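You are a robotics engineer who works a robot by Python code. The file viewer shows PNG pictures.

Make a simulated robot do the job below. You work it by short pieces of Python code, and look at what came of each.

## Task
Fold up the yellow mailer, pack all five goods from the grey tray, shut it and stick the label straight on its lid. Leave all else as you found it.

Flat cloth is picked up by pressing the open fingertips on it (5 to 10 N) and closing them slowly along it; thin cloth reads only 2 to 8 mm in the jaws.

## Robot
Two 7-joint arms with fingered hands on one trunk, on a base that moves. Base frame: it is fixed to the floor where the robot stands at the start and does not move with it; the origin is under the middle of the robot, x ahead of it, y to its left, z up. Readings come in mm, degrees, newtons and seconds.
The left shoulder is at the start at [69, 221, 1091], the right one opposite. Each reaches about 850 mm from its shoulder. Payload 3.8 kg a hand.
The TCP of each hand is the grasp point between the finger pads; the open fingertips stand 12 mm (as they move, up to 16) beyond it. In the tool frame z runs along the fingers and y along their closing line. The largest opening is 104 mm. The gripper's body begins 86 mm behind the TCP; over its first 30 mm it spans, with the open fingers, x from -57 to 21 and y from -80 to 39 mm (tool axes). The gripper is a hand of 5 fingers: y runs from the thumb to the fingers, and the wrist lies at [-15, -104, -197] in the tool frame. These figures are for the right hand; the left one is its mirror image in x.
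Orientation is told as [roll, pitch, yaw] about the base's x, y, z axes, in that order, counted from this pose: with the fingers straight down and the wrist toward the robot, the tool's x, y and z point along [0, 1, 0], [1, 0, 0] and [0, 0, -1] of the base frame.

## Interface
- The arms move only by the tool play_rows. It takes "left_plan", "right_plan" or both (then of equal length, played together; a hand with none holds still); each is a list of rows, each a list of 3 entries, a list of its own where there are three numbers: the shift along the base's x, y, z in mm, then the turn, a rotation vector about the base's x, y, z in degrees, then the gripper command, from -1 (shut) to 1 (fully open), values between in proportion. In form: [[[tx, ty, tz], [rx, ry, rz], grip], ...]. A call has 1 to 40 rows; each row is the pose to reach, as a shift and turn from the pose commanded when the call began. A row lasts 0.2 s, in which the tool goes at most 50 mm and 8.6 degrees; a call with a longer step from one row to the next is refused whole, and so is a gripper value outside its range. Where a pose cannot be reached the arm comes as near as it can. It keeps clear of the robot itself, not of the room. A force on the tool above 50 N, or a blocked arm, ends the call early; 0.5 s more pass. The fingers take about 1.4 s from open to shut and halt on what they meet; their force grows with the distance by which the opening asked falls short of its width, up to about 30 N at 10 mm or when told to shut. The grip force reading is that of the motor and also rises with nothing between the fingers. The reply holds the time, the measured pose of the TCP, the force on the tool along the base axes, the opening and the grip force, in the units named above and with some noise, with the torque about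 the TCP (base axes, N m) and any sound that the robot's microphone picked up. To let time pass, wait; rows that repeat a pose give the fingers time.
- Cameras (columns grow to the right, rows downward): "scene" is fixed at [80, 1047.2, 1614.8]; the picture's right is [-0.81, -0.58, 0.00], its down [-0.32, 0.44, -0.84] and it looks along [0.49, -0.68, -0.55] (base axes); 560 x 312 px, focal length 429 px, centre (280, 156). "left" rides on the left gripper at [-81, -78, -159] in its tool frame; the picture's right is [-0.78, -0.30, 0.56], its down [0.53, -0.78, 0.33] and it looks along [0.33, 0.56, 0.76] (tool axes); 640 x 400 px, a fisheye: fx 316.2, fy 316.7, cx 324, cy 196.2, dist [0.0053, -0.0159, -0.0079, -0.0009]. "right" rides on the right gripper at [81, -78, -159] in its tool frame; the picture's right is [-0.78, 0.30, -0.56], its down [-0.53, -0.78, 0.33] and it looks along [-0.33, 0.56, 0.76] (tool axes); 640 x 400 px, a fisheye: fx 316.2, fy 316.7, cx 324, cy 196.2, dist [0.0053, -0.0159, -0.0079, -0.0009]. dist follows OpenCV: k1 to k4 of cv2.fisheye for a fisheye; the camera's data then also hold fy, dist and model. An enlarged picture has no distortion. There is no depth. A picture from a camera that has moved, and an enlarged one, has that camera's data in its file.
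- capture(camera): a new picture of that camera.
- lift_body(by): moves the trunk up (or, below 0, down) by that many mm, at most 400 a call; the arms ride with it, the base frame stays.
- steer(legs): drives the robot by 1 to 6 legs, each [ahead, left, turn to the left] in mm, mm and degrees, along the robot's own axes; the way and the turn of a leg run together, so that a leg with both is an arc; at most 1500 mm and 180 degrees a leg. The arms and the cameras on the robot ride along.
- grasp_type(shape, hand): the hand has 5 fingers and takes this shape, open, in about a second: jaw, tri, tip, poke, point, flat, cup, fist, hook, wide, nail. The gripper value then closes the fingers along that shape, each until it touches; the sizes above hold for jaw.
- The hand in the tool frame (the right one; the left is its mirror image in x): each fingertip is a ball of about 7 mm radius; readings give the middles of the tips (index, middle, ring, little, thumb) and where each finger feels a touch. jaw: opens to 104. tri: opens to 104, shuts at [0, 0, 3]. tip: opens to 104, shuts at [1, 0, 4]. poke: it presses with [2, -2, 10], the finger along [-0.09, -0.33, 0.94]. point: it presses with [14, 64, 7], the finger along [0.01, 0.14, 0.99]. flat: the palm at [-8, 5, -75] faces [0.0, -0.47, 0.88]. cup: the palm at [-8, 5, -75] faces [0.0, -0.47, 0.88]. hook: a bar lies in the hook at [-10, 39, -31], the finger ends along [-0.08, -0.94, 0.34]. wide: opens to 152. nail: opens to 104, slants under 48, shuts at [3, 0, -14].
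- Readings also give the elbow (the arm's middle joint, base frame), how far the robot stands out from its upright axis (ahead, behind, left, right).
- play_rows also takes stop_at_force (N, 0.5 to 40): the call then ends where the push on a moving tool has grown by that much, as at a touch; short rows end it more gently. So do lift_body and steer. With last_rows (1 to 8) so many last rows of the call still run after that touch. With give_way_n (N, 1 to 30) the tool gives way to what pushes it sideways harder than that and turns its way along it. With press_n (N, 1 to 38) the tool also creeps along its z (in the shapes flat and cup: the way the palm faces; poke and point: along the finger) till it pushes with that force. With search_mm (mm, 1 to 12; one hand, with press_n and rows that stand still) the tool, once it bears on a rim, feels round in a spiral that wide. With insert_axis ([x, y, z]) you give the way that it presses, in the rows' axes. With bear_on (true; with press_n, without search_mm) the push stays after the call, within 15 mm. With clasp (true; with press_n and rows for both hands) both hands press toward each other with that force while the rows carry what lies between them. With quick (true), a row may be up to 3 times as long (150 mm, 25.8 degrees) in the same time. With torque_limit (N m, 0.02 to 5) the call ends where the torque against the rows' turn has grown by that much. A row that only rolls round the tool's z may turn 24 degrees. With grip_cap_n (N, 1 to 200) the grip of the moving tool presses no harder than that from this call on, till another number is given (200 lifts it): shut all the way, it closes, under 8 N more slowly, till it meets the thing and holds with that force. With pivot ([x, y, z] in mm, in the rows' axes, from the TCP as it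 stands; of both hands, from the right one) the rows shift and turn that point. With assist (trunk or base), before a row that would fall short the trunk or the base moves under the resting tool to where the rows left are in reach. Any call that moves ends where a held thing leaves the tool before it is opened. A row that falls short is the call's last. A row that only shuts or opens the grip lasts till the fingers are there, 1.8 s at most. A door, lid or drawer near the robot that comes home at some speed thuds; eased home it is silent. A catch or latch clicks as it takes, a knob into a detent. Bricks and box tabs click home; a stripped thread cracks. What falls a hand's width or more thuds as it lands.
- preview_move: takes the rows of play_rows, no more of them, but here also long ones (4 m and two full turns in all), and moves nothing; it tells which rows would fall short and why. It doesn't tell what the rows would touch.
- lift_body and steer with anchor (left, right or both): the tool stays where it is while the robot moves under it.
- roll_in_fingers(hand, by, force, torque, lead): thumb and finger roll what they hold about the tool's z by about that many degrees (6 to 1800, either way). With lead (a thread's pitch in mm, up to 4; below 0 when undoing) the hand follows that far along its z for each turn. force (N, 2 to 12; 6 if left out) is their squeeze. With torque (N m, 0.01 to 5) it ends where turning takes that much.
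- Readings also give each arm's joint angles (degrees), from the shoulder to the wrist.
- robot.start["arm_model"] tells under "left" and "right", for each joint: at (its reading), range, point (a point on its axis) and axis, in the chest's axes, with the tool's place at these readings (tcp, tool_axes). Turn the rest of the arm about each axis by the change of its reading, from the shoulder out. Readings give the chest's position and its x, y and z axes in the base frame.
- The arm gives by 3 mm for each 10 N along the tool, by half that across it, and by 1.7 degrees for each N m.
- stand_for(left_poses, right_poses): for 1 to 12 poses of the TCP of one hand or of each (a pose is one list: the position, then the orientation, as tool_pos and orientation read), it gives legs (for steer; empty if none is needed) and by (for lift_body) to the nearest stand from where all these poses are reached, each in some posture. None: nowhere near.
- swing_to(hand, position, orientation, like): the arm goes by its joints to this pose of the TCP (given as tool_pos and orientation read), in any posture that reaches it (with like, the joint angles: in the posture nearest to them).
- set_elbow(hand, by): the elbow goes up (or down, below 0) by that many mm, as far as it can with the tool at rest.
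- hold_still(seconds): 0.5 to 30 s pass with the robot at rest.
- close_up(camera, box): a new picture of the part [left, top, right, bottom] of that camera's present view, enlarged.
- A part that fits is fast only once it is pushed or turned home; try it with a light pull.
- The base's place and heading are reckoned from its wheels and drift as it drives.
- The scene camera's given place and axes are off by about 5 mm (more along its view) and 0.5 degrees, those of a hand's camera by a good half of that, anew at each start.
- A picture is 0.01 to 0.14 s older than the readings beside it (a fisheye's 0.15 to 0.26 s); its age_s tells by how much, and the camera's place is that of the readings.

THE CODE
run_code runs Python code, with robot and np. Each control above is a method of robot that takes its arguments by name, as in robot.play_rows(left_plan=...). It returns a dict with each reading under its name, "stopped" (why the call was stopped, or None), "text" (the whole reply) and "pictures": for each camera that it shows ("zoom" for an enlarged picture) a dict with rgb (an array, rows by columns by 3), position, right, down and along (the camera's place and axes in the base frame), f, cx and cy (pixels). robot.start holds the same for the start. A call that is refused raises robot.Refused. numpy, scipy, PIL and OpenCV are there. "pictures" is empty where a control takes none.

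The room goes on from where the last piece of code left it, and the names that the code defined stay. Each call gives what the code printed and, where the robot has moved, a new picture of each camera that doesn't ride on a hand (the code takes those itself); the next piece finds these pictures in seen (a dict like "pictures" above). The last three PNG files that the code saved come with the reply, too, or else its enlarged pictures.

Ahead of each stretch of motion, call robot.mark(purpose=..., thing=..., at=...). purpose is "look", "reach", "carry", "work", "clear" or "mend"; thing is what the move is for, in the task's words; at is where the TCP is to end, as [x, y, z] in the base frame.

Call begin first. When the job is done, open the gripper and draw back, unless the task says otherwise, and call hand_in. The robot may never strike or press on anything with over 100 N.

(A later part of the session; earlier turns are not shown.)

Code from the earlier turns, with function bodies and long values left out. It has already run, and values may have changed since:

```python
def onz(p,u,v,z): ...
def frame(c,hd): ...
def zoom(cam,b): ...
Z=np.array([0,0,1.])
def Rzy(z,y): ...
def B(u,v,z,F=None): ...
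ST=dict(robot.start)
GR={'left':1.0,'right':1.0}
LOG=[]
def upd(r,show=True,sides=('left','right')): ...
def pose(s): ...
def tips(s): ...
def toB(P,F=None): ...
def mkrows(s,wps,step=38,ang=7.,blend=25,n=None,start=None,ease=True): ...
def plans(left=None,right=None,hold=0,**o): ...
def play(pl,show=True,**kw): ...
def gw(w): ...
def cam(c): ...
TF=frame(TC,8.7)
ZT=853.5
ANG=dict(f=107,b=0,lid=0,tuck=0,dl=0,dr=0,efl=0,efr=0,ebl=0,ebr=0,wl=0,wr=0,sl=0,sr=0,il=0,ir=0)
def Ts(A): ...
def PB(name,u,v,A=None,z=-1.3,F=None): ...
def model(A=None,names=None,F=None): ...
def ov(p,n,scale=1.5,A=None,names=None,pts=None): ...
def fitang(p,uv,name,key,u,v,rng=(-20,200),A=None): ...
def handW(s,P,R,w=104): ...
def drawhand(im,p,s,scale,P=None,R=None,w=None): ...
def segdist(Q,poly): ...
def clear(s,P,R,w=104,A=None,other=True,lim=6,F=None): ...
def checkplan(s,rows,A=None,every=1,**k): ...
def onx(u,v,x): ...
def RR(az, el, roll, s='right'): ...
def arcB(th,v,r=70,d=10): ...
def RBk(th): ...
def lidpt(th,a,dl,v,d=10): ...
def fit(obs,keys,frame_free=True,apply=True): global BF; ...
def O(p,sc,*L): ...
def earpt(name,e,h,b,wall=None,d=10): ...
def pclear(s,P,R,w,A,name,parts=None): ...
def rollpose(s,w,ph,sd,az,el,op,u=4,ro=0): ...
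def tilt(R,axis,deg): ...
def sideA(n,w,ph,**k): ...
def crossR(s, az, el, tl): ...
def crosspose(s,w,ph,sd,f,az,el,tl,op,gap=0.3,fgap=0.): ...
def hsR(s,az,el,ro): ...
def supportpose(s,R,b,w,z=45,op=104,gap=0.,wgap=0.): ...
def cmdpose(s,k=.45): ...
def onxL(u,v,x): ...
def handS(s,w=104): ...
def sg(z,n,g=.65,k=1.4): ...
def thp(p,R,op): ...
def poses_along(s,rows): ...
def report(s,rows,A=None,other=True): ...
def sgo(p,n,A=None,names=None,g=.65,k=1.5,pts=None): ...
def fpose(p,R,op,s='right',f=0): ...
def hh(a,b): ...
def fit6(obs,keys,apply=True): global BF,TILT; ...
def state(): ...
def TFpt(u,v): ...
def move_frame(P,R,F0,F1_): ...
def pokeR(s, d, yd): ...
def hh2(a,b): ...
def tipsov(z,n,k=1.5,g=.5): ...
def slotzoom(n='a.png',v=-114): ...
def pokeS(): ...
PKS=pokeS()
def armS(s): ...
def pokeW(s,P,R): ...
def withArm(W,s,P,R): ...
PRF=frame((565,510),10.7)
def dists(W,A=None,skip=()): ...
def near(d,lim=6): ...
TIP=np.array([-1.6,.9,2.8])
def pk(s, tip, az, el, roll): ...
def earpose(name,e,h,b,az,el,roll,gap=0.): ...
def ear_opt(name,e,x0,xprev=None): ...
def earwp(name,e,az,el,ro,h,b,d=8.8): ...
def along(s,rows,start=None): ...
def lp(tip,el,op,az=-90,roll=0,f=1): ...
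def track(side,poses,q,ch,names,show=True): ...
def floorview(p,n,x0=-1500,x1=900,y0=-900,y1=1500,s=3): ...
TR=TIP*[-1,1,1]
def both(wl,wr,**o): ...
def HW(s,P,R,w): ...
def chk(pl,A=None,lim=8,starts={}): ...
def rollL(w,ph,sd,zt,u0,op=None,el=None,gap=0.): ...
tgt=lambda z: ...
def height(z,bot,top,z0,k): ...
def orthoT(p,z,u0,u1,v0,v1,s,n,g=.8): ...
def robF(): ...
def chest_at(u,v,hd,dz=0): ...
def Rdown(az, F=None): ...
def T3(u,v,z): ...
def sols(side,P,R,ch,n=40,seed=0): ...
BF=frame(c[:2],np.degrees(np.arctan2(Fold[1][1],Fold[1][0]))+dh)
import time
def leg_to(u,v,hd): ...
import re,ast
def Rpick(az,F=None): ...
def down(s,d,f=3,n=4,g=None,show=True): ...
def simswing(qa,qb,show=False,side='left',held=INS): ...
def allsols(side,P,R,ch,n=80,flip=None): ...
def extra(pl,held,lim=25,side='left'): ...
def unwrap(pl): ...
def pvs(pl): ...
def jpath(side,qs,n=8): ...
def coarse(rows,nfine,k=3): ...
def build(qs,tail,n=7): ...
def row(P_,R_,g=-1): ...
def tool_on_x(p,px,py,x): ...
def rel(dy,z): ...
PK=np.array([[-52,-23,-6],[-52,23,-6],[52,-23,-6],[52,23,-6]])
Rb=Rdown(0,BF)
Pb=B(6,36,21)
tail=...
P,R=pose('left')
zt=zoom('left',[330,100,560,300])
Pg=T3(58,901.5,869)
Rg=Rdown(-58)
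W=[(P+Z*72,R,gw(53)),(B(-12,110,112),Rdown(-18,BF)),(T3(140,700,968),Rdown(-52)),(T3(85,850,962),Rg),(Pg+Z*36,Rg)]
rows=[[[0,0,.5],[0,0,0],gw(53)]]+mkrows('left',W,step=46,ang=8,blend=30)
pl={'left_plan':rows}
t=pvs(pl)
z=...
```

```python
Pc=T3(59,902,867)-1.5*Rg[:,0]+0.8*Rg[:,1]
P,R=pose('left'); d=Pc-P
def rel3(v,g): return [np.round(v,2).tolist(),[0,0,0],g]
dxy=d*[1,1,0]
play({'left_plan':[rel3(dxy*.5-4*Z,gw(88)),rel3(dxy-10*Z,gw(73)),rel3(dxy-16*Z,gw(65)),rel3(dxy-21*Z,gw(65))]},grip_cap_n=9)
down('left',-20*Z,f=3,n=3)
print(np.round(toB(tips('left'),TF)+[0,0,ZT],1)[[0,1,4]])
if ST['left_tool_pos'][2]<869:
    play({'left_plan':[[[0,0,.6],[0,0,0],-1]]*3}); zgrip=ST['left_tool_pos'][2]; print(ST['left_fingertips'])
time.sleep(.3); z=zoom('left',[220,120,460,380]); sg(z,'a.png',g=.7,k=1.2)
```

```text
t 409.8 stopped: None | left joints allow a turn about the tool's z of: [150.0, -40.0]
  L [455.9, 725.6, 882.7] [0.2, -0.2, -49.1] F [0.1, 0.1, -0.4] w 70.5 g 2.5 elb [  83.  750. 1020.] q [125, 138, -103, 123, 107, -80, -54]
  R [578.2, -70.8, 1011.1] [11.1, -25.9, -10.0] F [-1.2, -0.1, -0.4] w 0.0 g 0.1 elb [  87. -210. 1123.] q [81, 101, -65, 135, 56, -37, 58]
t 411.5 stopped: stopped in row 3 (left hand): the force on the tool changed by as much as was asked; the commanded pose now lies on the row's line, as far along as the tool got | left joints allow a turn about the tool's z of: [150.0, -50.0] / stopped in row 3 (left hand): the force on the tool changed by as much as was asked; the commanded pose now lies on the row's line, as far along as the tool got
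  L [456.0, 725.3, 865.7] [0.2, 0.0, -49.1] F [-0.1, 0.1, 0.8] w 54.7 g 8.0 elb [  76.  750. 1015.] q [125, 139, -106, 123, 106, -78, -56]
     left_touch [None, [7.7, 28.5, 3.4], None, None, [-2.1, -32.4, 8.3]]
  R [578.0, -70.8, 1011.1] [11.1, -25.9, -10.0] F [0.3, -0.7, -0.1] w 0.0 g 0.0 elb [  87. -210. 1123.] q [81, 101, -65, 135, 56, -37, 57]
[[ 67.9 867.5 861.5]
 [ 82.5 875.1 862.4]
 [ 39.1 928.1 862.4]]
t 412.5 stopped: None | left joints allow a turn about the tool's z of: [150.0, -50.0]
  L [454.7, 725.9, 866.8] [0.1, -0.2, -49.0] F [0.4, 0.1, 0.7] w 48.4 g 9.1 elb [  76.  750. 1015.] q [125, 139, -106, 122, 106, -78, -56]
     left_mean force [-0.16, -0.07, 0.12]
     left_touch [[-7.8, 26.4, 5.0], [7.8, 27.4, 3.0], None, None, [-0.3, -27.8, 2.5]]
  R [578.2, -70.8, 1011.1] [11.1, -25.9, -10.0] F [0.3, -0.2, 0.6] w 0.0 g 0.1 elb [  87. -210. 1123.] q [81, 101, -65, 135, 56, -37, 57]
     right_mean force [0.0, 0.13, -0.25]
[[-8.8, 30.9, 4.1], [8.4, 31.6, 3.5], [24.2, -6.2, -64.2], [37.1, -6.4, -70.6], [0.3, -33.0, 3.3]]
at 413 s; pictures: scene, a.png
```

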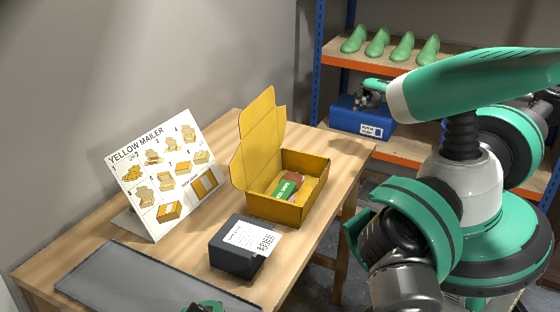

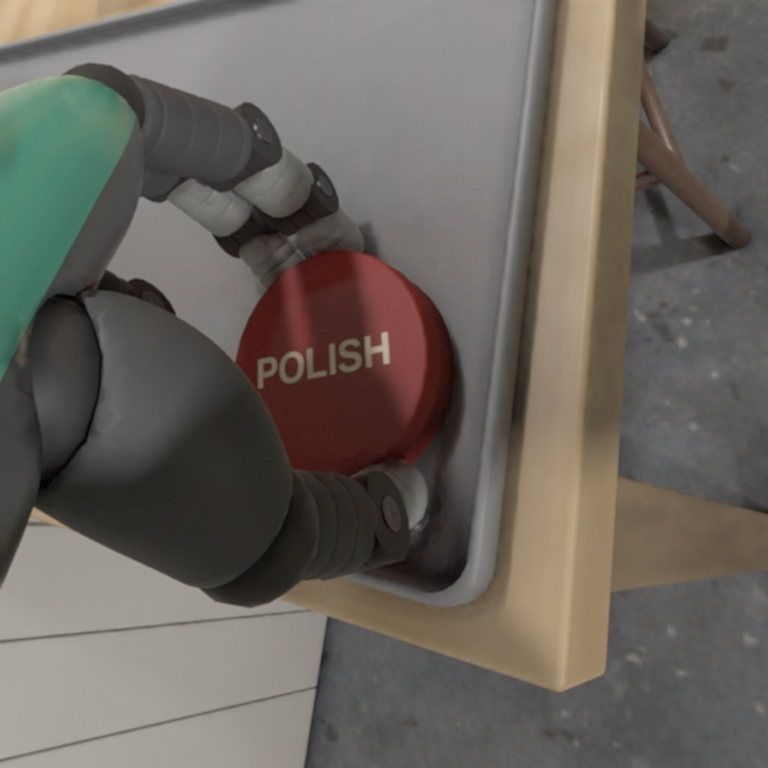

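```python
TN=np.array([[28*np.cos(a),28*np.sin(a),13] for a in np.arange(8)*np.pi/4])
P,R=pose('left'); Rb=Rdown(0,BF); Pb=B(9,-54,28.3)
tail=[(P+Z*40,R),(T3(95,830,965),R),(T3(140,700,976),Rdown(-50)),(B(-12,110,118),Rdown(-18,BF)),(B(6,-45,108),Rb),(Pb+Z*50,Rb),(Pb+Z*8,Rb)]
pl=plans(left=tail,step=42,ang=7.5,blend=30); t=pvs(pl); print(len(pl['left_plan']),t); extra(pl,TN,14)
if t.startswith('every'):
    robot.mark(purpose='carry',thing='polish tin',at=np.round(Pb).tolist())
    play(pl)
    if not ST['stopped']: down('left',-13*Z,f=2,n=3)
    time.sleep(.3); pL=cam('left'); sgo(pL,'a.png',names=['base']); print(toB(pose('left')[0]))
```

```text
18 every row is in reach
t 416.7 stopped: None | left joints allow a turn about the tool's z of: [200.0, -100.0]
  L [634.5, 197.1, 888.5] [-0.1, 0.0, 11.6] F [-0.4, -0.2, -1.1] w 48.6 g 9.0 elb [ 516.  512. 1150.] q [112, 15, -104, 101, 63, -88, 109]
     left_touch [[-5.4, 25.9, 3.3], [8.2, 27.6, 3.4], None, None, [0.9, -27.0, 2.7]]
  R [578.1, -71.1, 1011.2] [11.1, -25.9, -10.0] F [-0.6, 0.8, -0.4] w 0.0 g 0.0 elb [  87. -210. 1123.] q [81, 101, -65, 135, 56, -38, 57]
t 417.9 stopped: stopped in row 3 (left hand): the force on the tool changed by as much as was asked; the commanded pose now lies on the row's line, as far along as the tool got | left joints allow a turn about the tool's z of: [200.0, -100.0] / stopped in row 3 (left hand): the force on the tool changed by as much as was asked; the commanded pose now lies on the row's line, as far along as the tool got
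  L [634.2, 196.8, 880.2] [-0.1, 0.0, 11.6] F [0.8, 0.0, -0.1] w 48.6 g 9.1 elb [ 514.  514. 1146.] q [111, 15, -104, 100, 62, -88, 109]
     left_touch [[-6.5, 25.6, 3.3], [8.0, 27.5, 3.0], None, None, [0.7, -27.6, 3.2]]
  R [578.5, -71.0, 1010.7] [11.1, -25.9, -10.0] F [0.8, 0.4, 0.7] w 0.0 g 0.0 elb [  87. -210. 1123.] q [81, 101, -65, 135, 56, -38, 57]
[  9.4 -55.3  26.7]
at 418 s; pictures: scene, a.png
```

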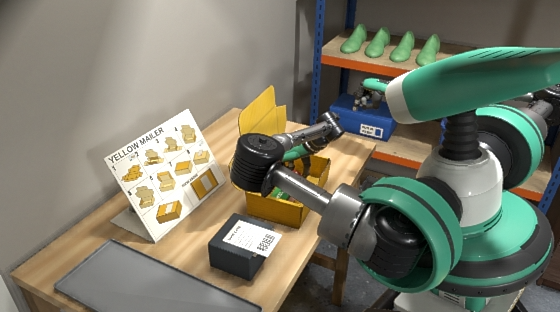

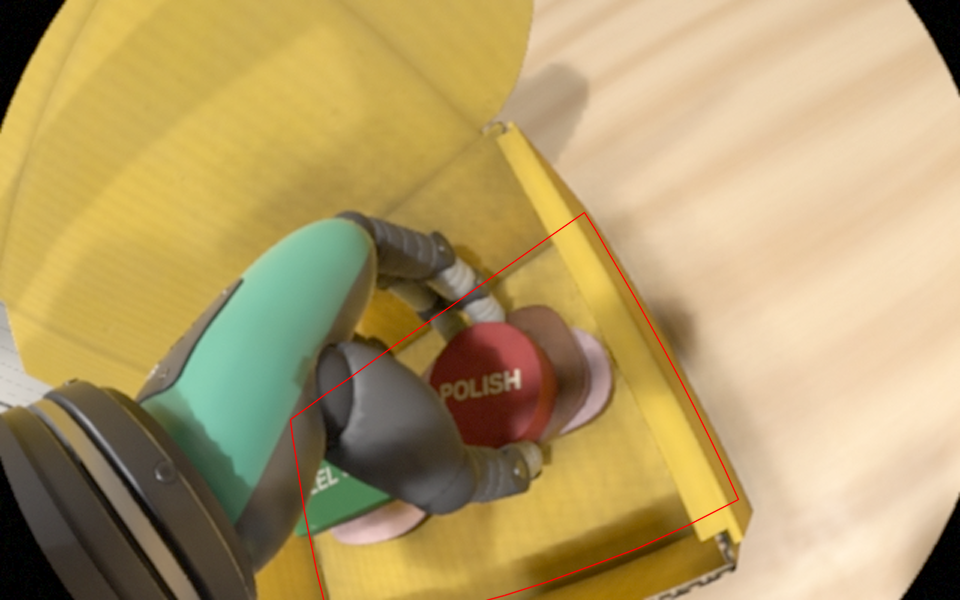

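```python
P,R=pose('left'); GR['left']=gw(62)
Pe=B(0,10,215)
rows=[[[0,0,.5],[0,0,0],gw(62)]]+mkrows('left',[(P+Z*85,R,gw(62)),(Pe,Rdown(-8,BF),gw(45))],step=44)
pl={'left_plan':rows}; extra(pl,np.zeros((1,3)),12); t=pvs(pl); print(t)
if t.startswith('every'):
    robot.mark(purpose='clear',thing='polish tin',at=np.round(Pe).tolist())
    play(pl,grip_cap_n=200); time.sleep(.3)
    pL=cam('left'); sgo(pL,'a.png',names=['base','lid','tuck','dl','dr'])
    zs=zoom('scene',[215,75,345,235]); sg(zs,'b.png',g=.9,k=1.5)
    print(ST['left_fingertips'])
```

```text
0 {'b': (9.2, 'm2')}
1 {'b': (11.5, 'm2'), 'lid': (11.2, 'm2')}
every row is in reach
t 420.7 stopped: None | left joints allow a turn about the tool's z of: [180.0, -110.0]
  L [611.6, 259.7, 1069.3] [0.0, -0.1, 4.1] F [0.3, -0.3, 0.2] w 43.7 g 0.0 elb [ 482.  588. 1215.] q [126, 30, -88, 110, 78, -98, 90]
  R [578.2, -71.0, 1010.9] [11.1, -25.9, -10.0] F [1.0, 0.2, 0.6] w 0.0 g 0.1 elb [  88. -211. 1123.] q [81, 101, -65, 135, 57, -38, 57]
[[-8.6, 29.2, 3.1], [9.0, 29.3, 3.6], [24.3, -7.3, -55.8], [36.1, -7.9, -61.5], [0.1, -29.3, 2.7]]
at 421 s; pictures: scene, a.png, b.png
```

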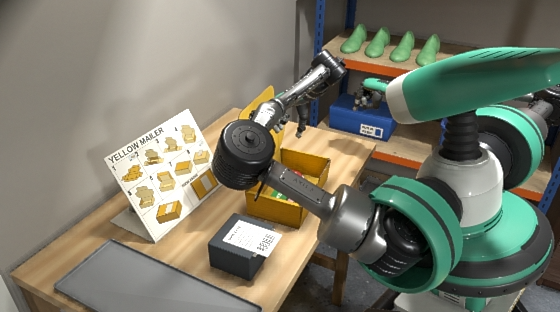

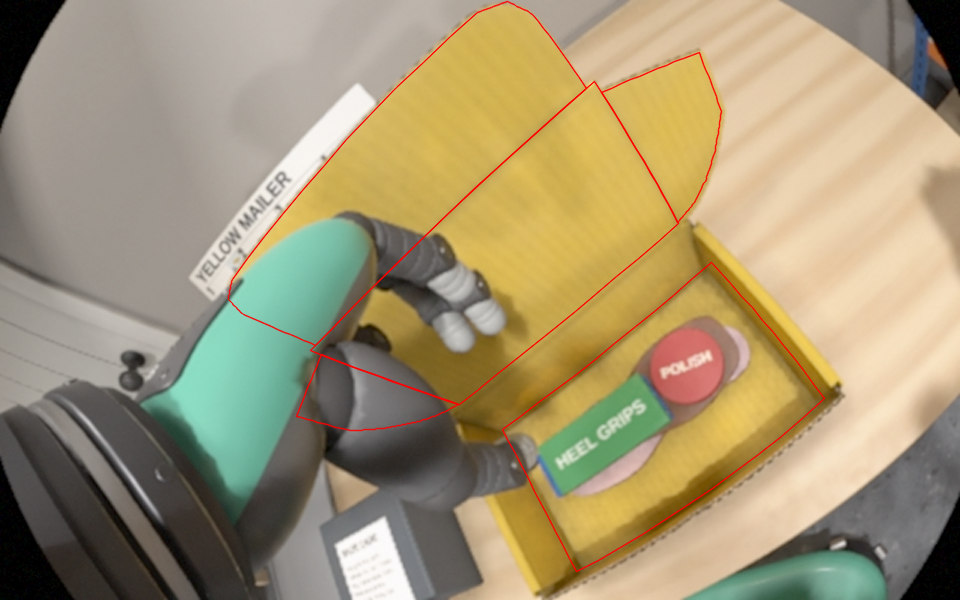

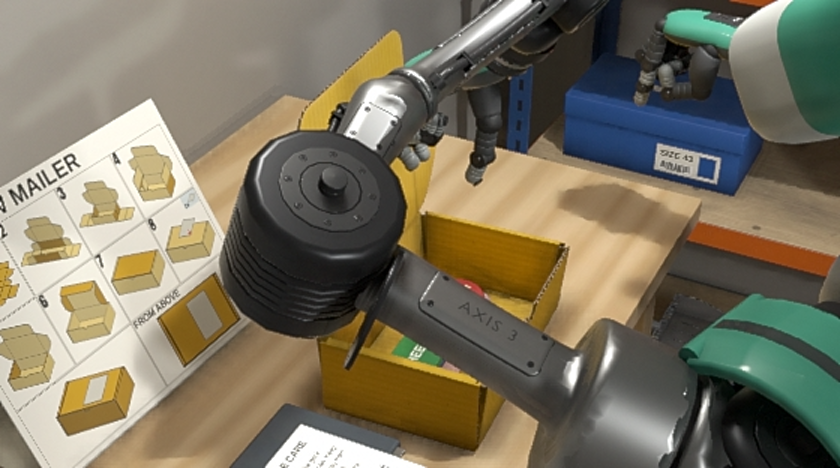

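```python
hdB=np.degrees(np.arctan2(BF[1][1],BF[1][0])); st=toB(B(-590,0,0),TF); print(st,hdB)
lg=leg_to(st[0],st[1],hdB-8.7); print(lg)
RF=robF(); Fs=frame(B(-590,0,0)[:2],hdB)
# ride-along check along the arc
th=np.radians(lg[2])
for t in np.linspace(0,1,6):
    a=th*t; k=t*np.sinc(a/2/np.pi); c,s=np.cos(a/2),np.sin(a/2); d=k*np.array([c*lg[0]-s*lg[1],s*lg[0]+c*lg[1]])
    Ft=frame((RF[0]+d[0]*RF[1]+d[1]*RF[2])[:2],ST['robot x, y, heading'][2]+np.degrees(a))
    print(round(t,1),[ (np.round(toB(move_frame(*pose(s_),RF,Ft)[0])).tolist(),near(dists(HW(s_,*move_frame(*pose(s_),RF,Ft),44)),30)) for s_ in ('left','right')])
Pe,_=move_frame(*pose('left'),RF,Fs)
robot.mark(purpose='reach',thing="mailer's tuck flap",at=np.round(Pe).tolist())
upd(robot.steer(legs=[[float(x) for x in lg]])); print(ST['robot x, y, heading'],toB(robF()[0]))
time.sleep(.3); pL=cam('left'); pR=cam('right'); sgo(pL,'a.png'); sgo(pR,'b.png')
```

```text
[-449.   372.7    0. ] 11.869608768637207
[np.float64(-96.0), np.float64(-175.4), np.float64(20.8)]
0.0 [([0.0, 11.0, 216.0], {}), ([-100.0, -306.0, 157.0], {})]
0.2 [([-20.0, 18.0, 216.0], {}), ([-97.0, -305.0, 157.0], {})]
0.4 [([-41.0, 24.0, 216.0], {}), ([-94.0, -304.0, 157.0], {})]
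0.6 [([-62.0, 28.0, 216.0], {}), ([-92.0, -304.0, 157.0], {})]
0.8 [([-83.0, 30.0, 216.0], {}), ([-89.0, -302.0, 157.0], {})]
1.0 [([-104.0, 31.0, 216.0], {}), ([-86.0, -301.0, 157.0], {})]
t 423.0 stopped: None | 
  L [503.2, 250.3, 1070.3] [0.0, 0.0, 24.4] F [0.3, 0.0, -0.3] w 44.8 g 0.1 elb [ 269.  516. 1218.] q [126, 30, -88, 109, 78, -98, 90]
  R [585.7, -72.4, 1010.3] [11.2, -26.0, 10.2] F [0.2, 0.4, 0.6] w 0.0 g 0.0 elb [ 173. -372. 1121.] q [81, 101, -65, 135, 57, -38, 57]
[29.6, 125.3, 11.4] [-596.9   -0.9 -853.5]
at 423 s; pictures: scene, a.png, b.png
```

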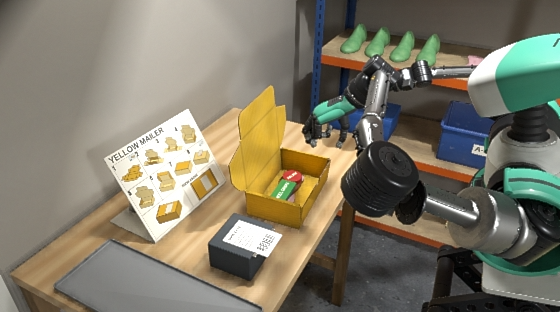

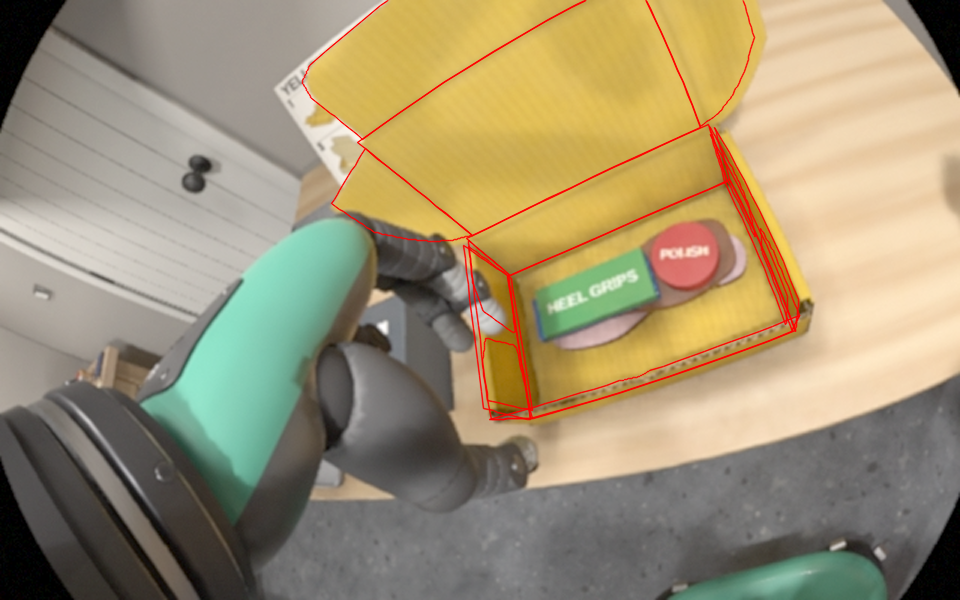

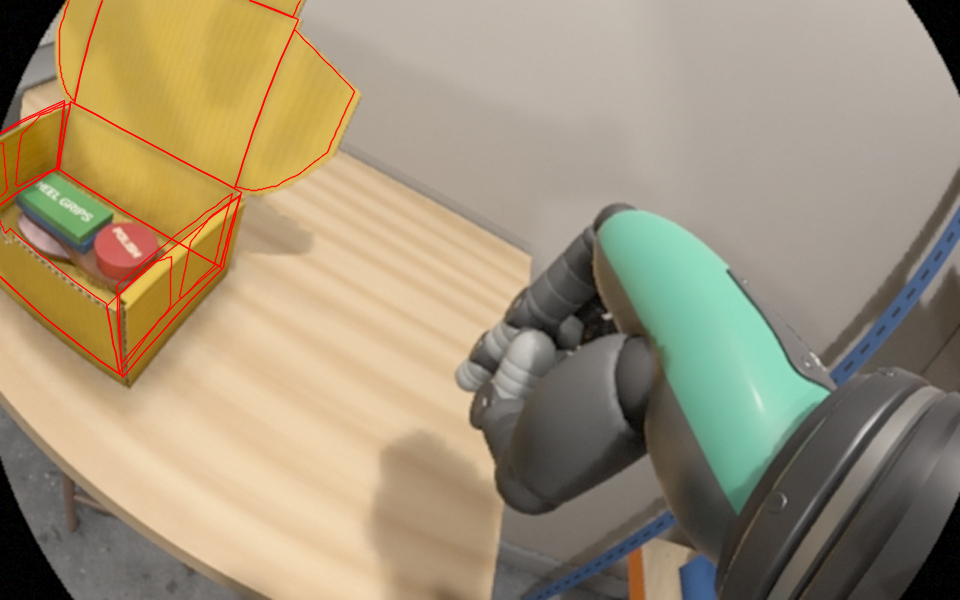

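```python
zA=zoom('left',[290,50,560,300]); sg(zA,'a.png',g=.8,k=1.5)
zB=zoom('right',[20,0,260,270]); sg(zB,'b.png',g=.8,k=1.5)
zC=zoom('left',[180,0,380,180]); sg(zC,'c.png',g=.8,k=1.5)
```

```text
at 423 s; pictures: a.png, b.png, c.png
```

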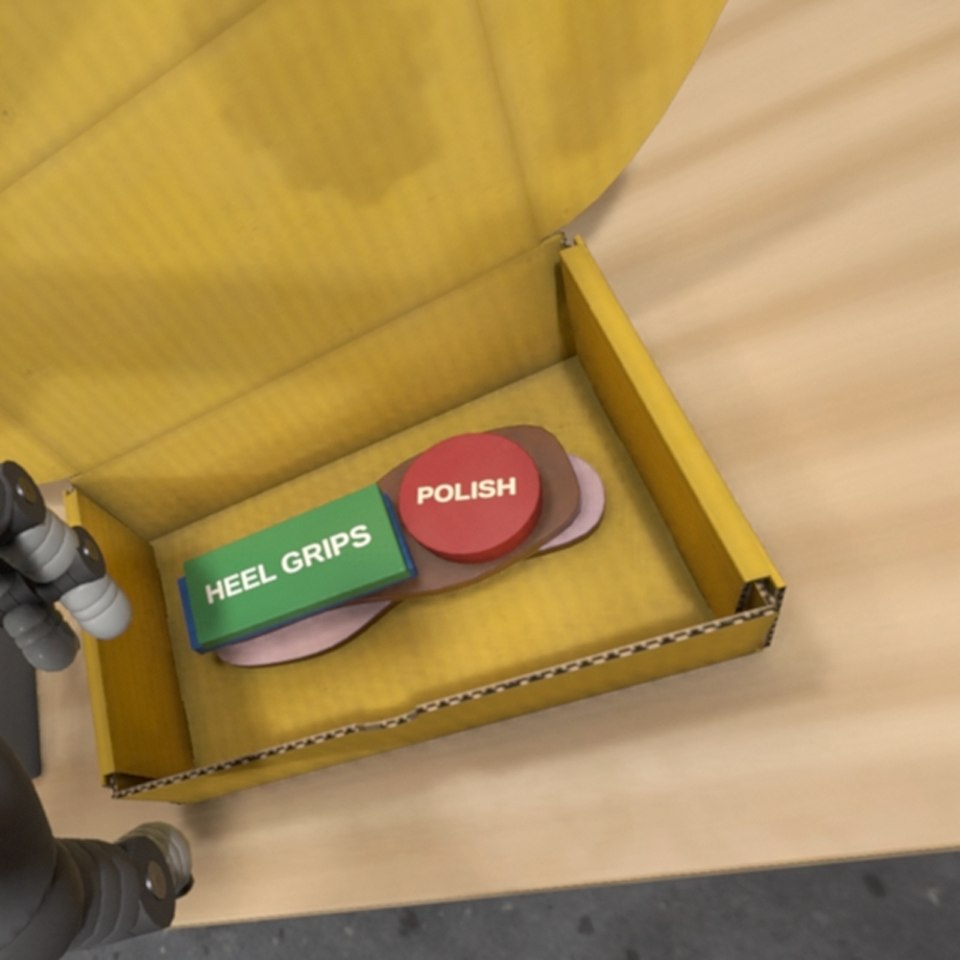

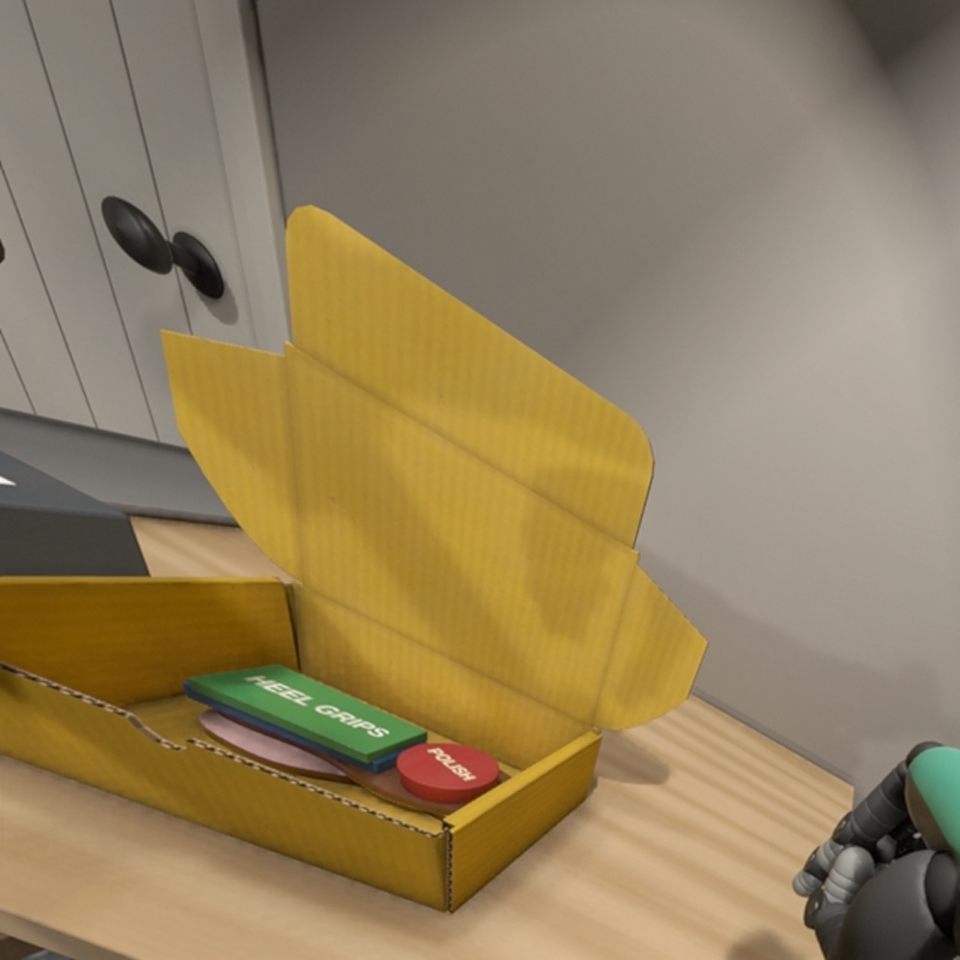

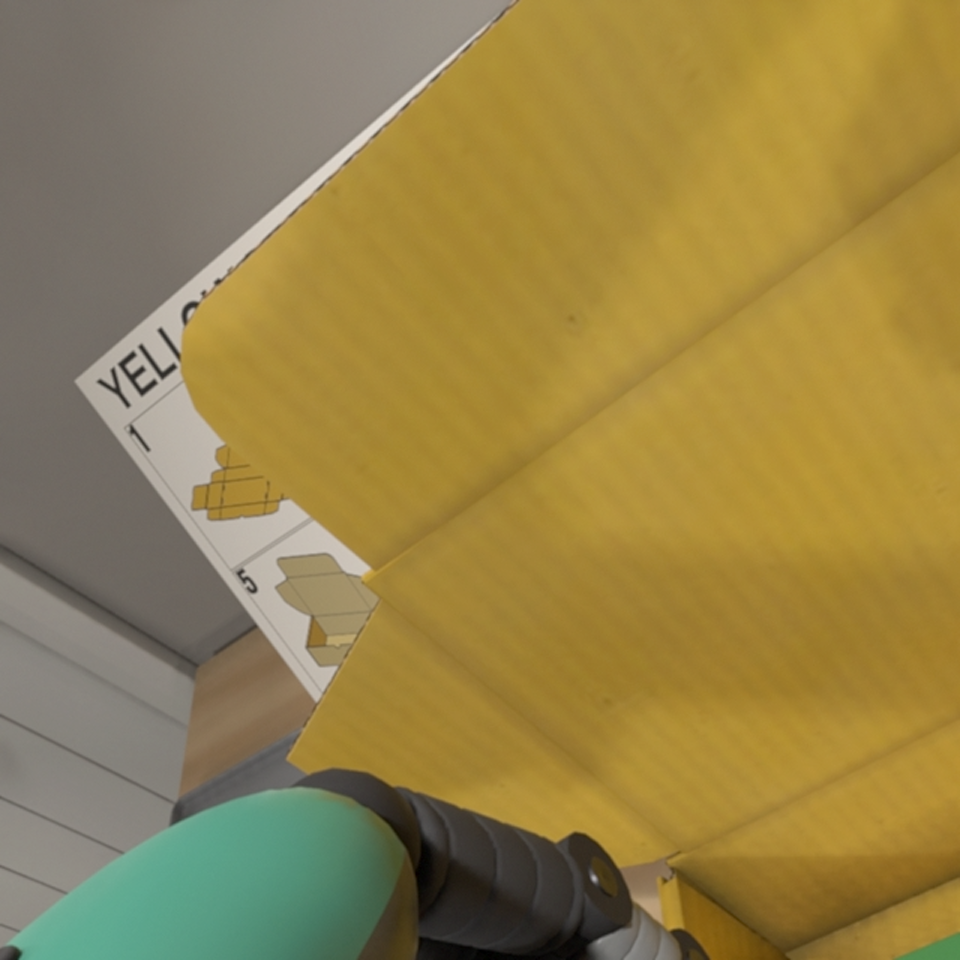

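```python
Fold=BF
obs=O(zA,1.5,('base',73.5,-112.7,578,356,0),('base',73.5,112.7,152,540,0),('base',-75,-121,767,648,-2.5),('base',-75,121,183,803,-2.5),('base',-75,-121,783,587,76),('base',-75,121,106,785,76),('base',75,-121,580,238,76),('f',-149,117,115,794),('f',-149,-117,775,607),('f',-139,0,392,724))
obs+=O(zB,1.5,('base',-75,-121,450,911,-2.5),('base',-75,-121,453,829,76),('base',75,-121,601,736,76),('lid',294,110,287,343),('lid',294,-110,639,552),('dl',263,174,162,331),('dr',263,-174,708,644),('dr',212,-174,690,696),('f',-149,-11,188,741))
obs+=O(zC,1.5,('lid',294,110,362,579),('dl',263,174,287,760),('tuck',358,99,183,328))
fit(obs,['f','b','lid','dl','dr','tuck'])
TF=tuple([move_frame(TF[0],np.eye(3),Fold,BF)[0]]+[move_frame(TF[0],np.eye(3),Fold,BF)[1]@a for a in TF[1:]])
PRF=tuple([move_frame(PRF[0],np.eye(3),Fold,BF)[0]]+[move_frame(PRF[0],np.eye(3),Fold,BF)[1]@a for a in PRF[1:]])
sgo(zA,'a.png',k=1.3); sgo(zB,'b.png',k=1.3); print(toB(PB('tuck',294,0,ANG)),toB(PB('tuck',363,0,ANG)))
```

```text
frame [608.7 241.1  12.4] {'f': np.float64(84.1), 'b': np.float64(84.8), 'lid': np.float64(0.3), 'dl': np.float64(2.3), 'dr': np.float64(-11.9), 'tuck': np.float64(-13.3)} res mm [1.1 1.5 1.2 4.2 2.3 1.2 2.1 1.7 0.5 1.9 3.2 2.  3.3 0.6 3.  0.7 2.9 2.2
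 3.  2.7 4.2 4.9]
[ 93.7   0.  217.4] [115.2   0.  282.9]
at 423 s; pictures: a.png, b.png
```

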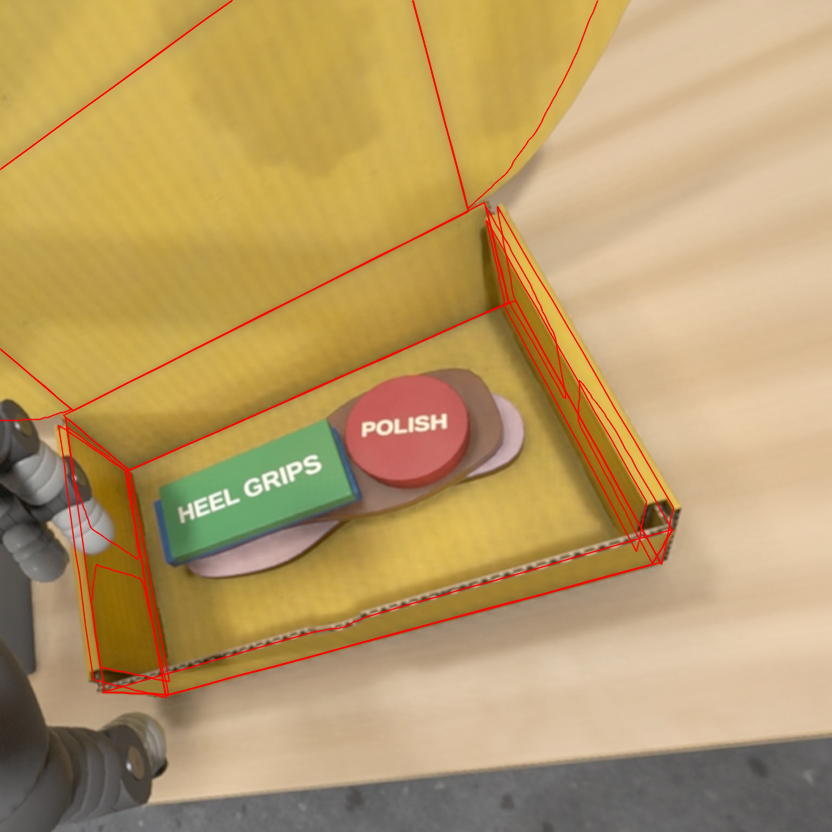

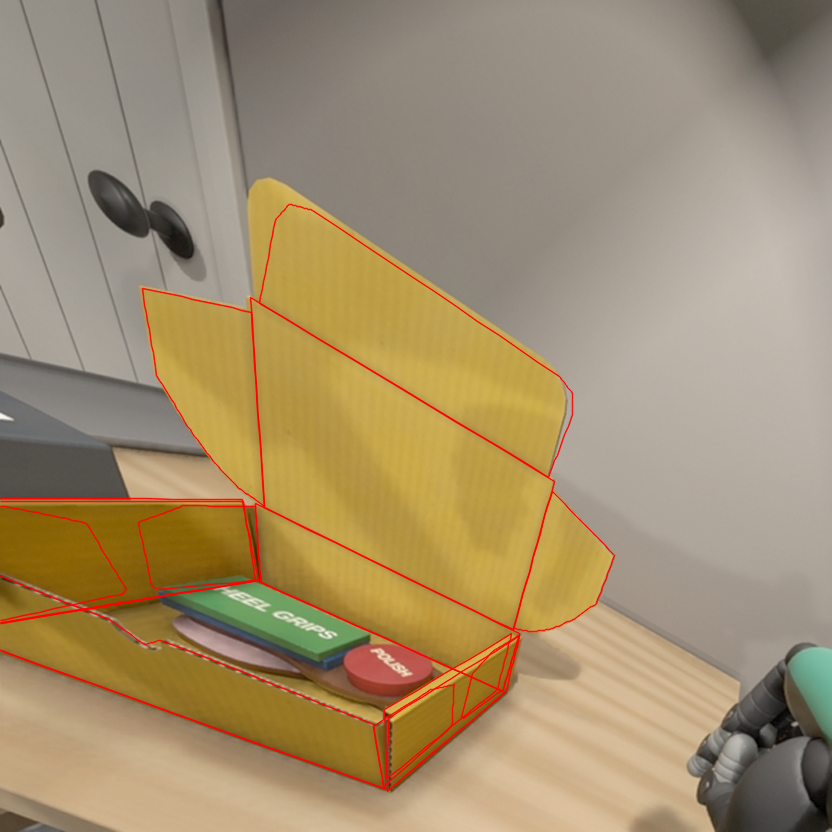

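```python
ANG.update(tuck=0,dl=0,dr=0); fit(obs[:-1],['f','b','lid'])
sgo(zB,'b.png',k=1.3); sgo(zC,'a.png',k=1.0)
def panel(name,A):
    T=Ts(A)[name]; M=np.stack([BF[1],BF[2],Z],1)@T[:3,:3]; return M[:,0],M[:,1],M[:,2]   # flat-u, flat-v, inner normal
def tuckpose(th,beta,v0=50,d=47,lag=0,back=0):
    A=dict(ANG,tuck=th); t,V,n=panel('tuck',dict(ANG,tuck=th-lag))
    zt=-t*np.cos(np.radians(beta))-V*np.sin(np.radians(beta)); R=Rzy(zt,-n)
    return PB('tuck',294+d,v0,A)-zt*(3.3+back),R
P0,R0=pose('left')
for beta in (0,20,35,50):
    W=[(B(-20,60,330),tuckpose(0,beta)[1]),tuckpose(0,beta,back=45),tuckpose(0,beta)]+[tuckpose(t_,beta,lag=t_*.1) for t_ in (20,40,60,80,95,110)]+[tuckpose(110,beta,lag=11,back=50)]
    print(beta,pvs({'left_plan':[row(*w) for w in W]}))
    print('   ',[near(dists(HW('left',*tuckpose(t_,beta,lag=t_*.1),3),dict(ANG,tuck=t_),skip=[('tuck','i0'),('tuck','m0'),('tuck','th'),('tuck','r'),('tuck','l')]),12) for t_ in (0,60,110)])
```

```text
frame [608.4 241.   12.6] {'f': np.float64(84.2), 'b': np.float64(88.1), 'lid': np.float64(-4.9)} res mm [1.2 1.7 0.8 4.7 2.4 0.6 2.4 2.4 0.3 2.2 3.1 1.6 3.5 1.8 2.9 2.9 2.4 7.8
 2.6 3.1 4.1]
0 left hand would fall short: row 2 (row 2: the arm is stretched; short by 7.0 mm and 0.0 degrees; another posture of the arm reaches the last pose; wit
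    [{'tuck': (5.0, 'i1')}, {'tuck': (5.5, 'i1')}, {'tuck': (5.8, 'i1')}]
20 every row is in reach
    [{'tuck': (5.0, 'i1')}, {'tuck': (5.7, 'i1')}, {'f': (8.5, 'wr0'), 'tuck': (6.1, 'i1'), 'efl': (9.5, 'wr0')}]
35 every row is in reach
    [{'tuck': (5.0, 'i1')}, {'tuck': (5.8, 'i1')}, {'tuck': (5.9, 'm1'), 'PRINTER': (-2.3, 'wr0')}]
50 every row is in reach
    [{'tuck': (5.0, 'i1')}, {'tuck': (5.8, 'i1')}, {'tuck': (5.4, 'm1'), 'PRINTER': (-24.7, 'wr0')}]
at 423 s; pictures: scene, b.png, a.png
```

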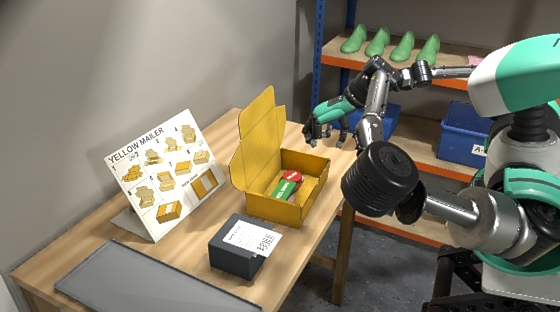

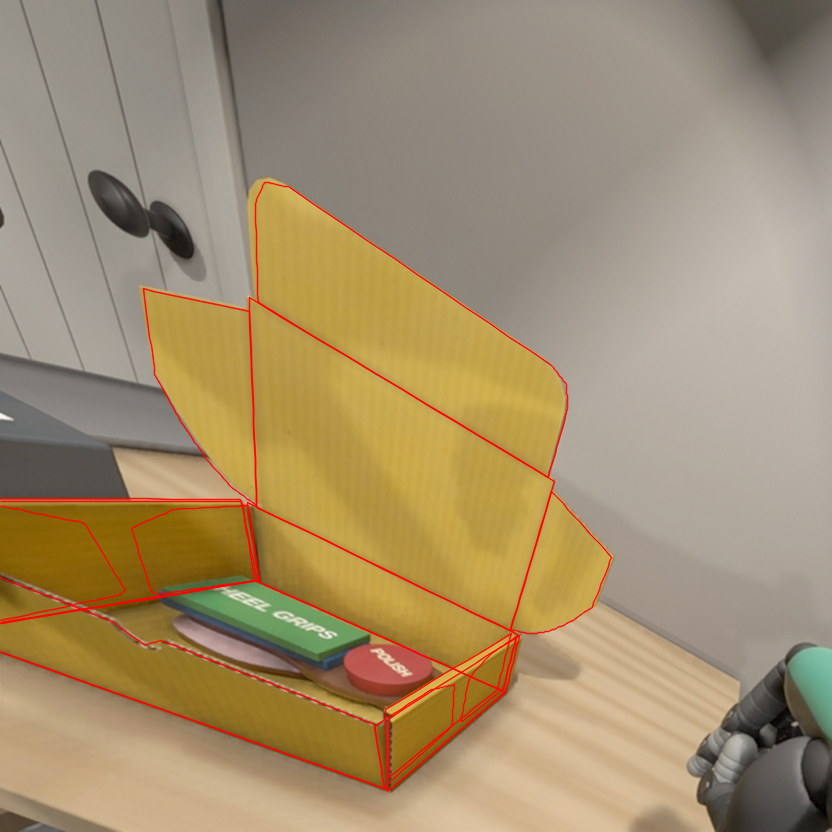

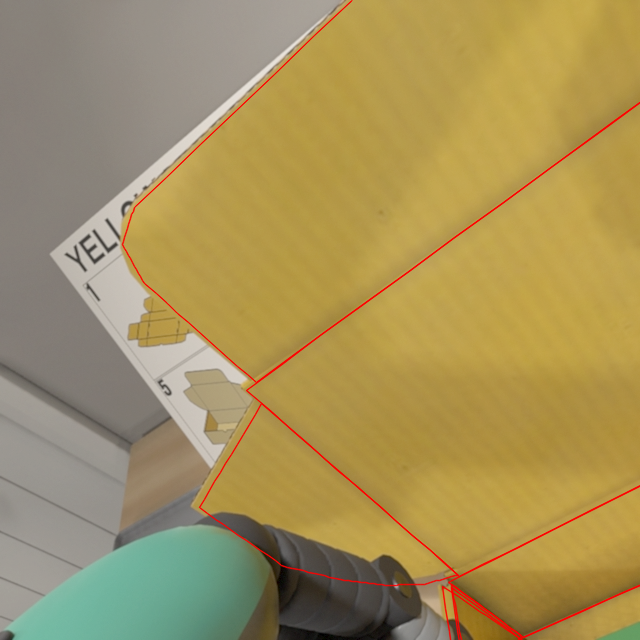

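```python
ANG.update(b=86,lid=-2)
print(TIP,TR,ST['right_fingertips'][0],GR, len(PKS[1]), list(zip(PKS[1],np.round(PKS[0]).tolist()))[:40])
zr=zoom('right',[270,120,430,300]); tipsov(zr,'a.png',k=1.3,g=.6)
for t in LOG[::-1]:
    if t and 'left_shape: poke' in t: print(re.search(r'left_fingertips[^\n]*',t).group(0)[:60], re.search(r'left_wrist_force[^\n]*',t).group(0))
for t in LOG[::-1][::6]:
    if t and 'right_shape: poke' in t: print(re.search(r'right_fingertips[^\n]*',t).group(0)[:40], re.search(r'right_wrist_force[^\n]*',t).group(0),re.search(r'time_s[^\n]*',t).group(0))
```

```text
[-1.6  0.9  2.8] [1.6 0.9 2.8] [2.9, 1.2, 3.5] {'left': -0.135, 'right': -0.731} 82 [('p10', [9.0, 17.0, -84.0, 14.0]), ('p11', [8.0, 9.0, -89.0, 14.0]), ('p11', [8.0, 0.0, -93.0, 15.0]), ('p11', [8.0, -8.0, -98.0, 15.0]), ('p11', [7.0, -16.0, -103.0, 15.0]), ('p11', [6.0, -25.0, -107.0, 16.0]), ('p11', [6.0, -33.0, -112.0, 16.0]), ('p20', [-16.0, 17.0, -86.0, 14.0]), ('p21', [-16.0, 9.0, -90.0, 15.0]), ('p21', [-16.0, 0.0, -95.0, 15.0]), ('p21', [-16.0, -8.0, -99.0, 16.0]), ('p21', [-16.0, -16.0, -103.0, 17.0]), ('p21', [-16.0, -25.0, -108.0, 17.0]), ('p21', [-16.0, -33.0, -112.0, 18.0]), ('p30', [-43.0, 11.0, -88.0, 14.0]), ('p31', [-42.0, 3.0, -92.0, 14.0]), ('p31', [-42.0, -4.0, -96.0, 15.0]), ('p31', [-42.0, -12.0, -100.0, 15.0]), ('p31', [-41.0, -20.0, -104.0, 15.0]), ('p31', [-40.0, -27.0, -108.0, 16.0]), ('p31', [-40.0, -35.0, -112.0, 16.0]), ('i', [12.0, 30.0, -70.0, 11.0]), ('i', [11.0, 27.0, -62.0, 11.0]), ('i', [10.0, 23.0, -54.0, 10.0]), ('i', [8.0, 20.0, -46.0, 10.0]), ('i', [7.0, 17.0, -39.0, 10.0]), ('i', [6.0, 14.0, -31.0, 10.0]), ('i', [5.0, 10.0, -23.0, 9.0]), ('i', [4.0, 7.0, -15.0, 9.0]), ('tip', [4.0, 7.0, -15.0, 9.0]), ('tip', [3.0, 5.0, -9.0, 8.0]), ('tip', [2.0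, 3.0, -3.0, 8.0]), ('tip', [2.0, 1.0, 3.0, 8.0]), ('m', [-11.0, 30.0, -70.0, 11.0]), ('m', [-11.0, 28.0, -58.0, 11.0]), ('m', [-11.0, 26.0, -46.0, 10.0]), ('m', [-11.0, 23.0, -35.0, 10.0]), ('m', [-11.0, 21.0, -23.0, 10.0]), ('m', [-11.0, 21.0, -23.0, 10.0]), ('m', [-11.0, 13.0, -24.0, 10.0])]
left_fingertips: [[-2.2, -1.1, 3.1], [9.0, -3.2, -47.0], [25 left_wrist_force: [-0.3, 0.9, -0.2]
left_fingertips: [[-2.3, 4.1, 4.6], [9.0, -3.2, -47.0], [25. left_wrist_force: [-0.5, 0.2, 0.7]
left_fingertips: [[-3.2, -2.0, 3.0], [9.0, -3.2, -47.0], [25 left_wrist_force: [0.4, -0.4, -1.2]
left_fingertips: [[-2.4, -1.6, 2.5], [9.0, -3.2, -47.0], [25 left_wrist_force: [-0.6, 0.2, 0.0]
left_fingertips: [[-3.0, -0.1, 3.2], [9.0, -3.2, -47.0], [25 left_wrist_force: [0.7, 1.0, 0.6]
left_fingertips: [[-3.0, -0.1, 3.2], [9.0, -3.2, -47.0], [25 left_wrist_force: [-0.7, -0.9, -0.5]
left_fingertips: [[-3.0, -0.1, 3.2], [9.5, -3.0, -46.1], [25 left_wrist_force: [-0.3, 0.2, 0.3]
left_fingertips: [[-3.0, -0.1, 3.2], [8.9, -3.1, -47.2], [25 left_wrist_force: [0.7, 0.7, -0.4]
left_fingertips: [[-3.0, -0.1, 3.2], [9.3, -3.7, -45.7], [25 left_wrist_force: [-0.6, -0.2, -0.7]
left_fingertips: [[-1.8, 4.2, 4.0], [9.4, -3.4, -47.1], [25. left_wrist_force: [-3.7, -2.9, 34.3]
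left_fingertips: [[-1.8, 4.2, 4.0], [9.6, -2.7, -46.2], [25. left_wrist_force: [-3.9, -3.4, 33.8]
left_fingertips: [[0.0, 4.9, 3.9], [9.6, -2.7, -46.2], [25.3 left_wrist_force: [-5.2, -5.5, 41.5]
left_fingertips: [[-1.9, 2.6, 4.4], [9.6, -2.7, -46.2], [25. left_wrist_force: [-4.4, -1.9, 34.8]
left_fingertips: [[-2.1, 1.7, 3.9], [9.6, -2.7, -46.2], [25. left_wrist_force: [-2.6, -1.2, 36.2]
left_fingertips: [[-3.3, -1.1, 1.7], [9.3, -3.2, -46.8], [25 left_wrist_force: [2.6, 1.2, 13.4]
left_fingertips: [[-2.4, 0.2, 2.6], [9.3, -3.2, -46.8], [25. left_wrist_force: [3.1, 1.0, 12.6]
left_fingertips: [[-1.6, 3.4, 4.6], [9.6, -3.4, -45.9], [25. left_wrist_force: [-4.9, -0.7, 32.3]
left_fingertips: [[-1.6, 2.6, 4.0], [9.6, -3.4, -45.9], [25. left_wrist_force: [-0.5, -1.8, 33.0]
left_fingertips: [[-1.6, 0.9, 2.6], [9.6, -3.4, -45.9], [25. left_wrist_force: [0.4, 0.5, 0.3]
left_fingertips: [[-1.6, 0.9, 2.6], [9.6, -3.4, -45.9], [25. left_wrist_force: [0.0, 0.4, 0.6]
left_fingertips: [[-1.5, 3.5, 3.8], [8.9, -3.0, -42.3], [25. left_wrist_force: [-0.6, -0.1, 0.0]
right_fingertips: [[2.9, 1.2, 3.5], [-9. right_wrist_force: [0.2, 0.4, 0.6] time_s: 423.0
right_fingertips: [[2.9, 1.2, 3.5], [-9. right_wrist_force: [-1.2, -0.1, -0.4] time_s: 409.8
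right_fingertips: [[2.9, 1.2, 3.5], [-9. right_wrist_force: [0.6, -0.4, -0.7] time_s: 396.4
right_fingertips: [[2.9, 1.2, 3.5], [-9. right_wrist_force: [0.3, -0.7, 0.3] time_s: 381.9
right_fingertips: [[2.9, 1.2, 3.5], [-9. right_wrist_force: [0.1, -0.1, 0.0] time_s: 365.8
right_fingertips: [[2.9, 1.2, 3.5], [-9. right_wrist_force: [-0.6, 0.3, 0.3] time_s: 354.5
right_fingertips: [[2.9, 1.2, 3.5], [-9. right_wrist_force: [-0.6, -0.1, 0.7] time_s: 342.8
right_fingertips: [[2.9, 1.2, 3.5], [-9. right_wrist_force: [0.2, 0.0, -0.4] time_s: 324.6
right_fingertips: [[2.2, 0.3, 2.9], [-9. right_wrist_force: [0.1, -0.3, 0.3] time_s: 310.4
right_fingertips: [[3.6, -5.1, 1.4], [-9 right_wrist_force: [0.9, -0.2, 17.6] time_s: 299.1
right_fingertips: [[3.0, -3.2, 2.2], [-9 right_wrist_force: [-4.1, -3.0, 18.0] time_s: 277.0
at 423 s; pictures: a.png
```

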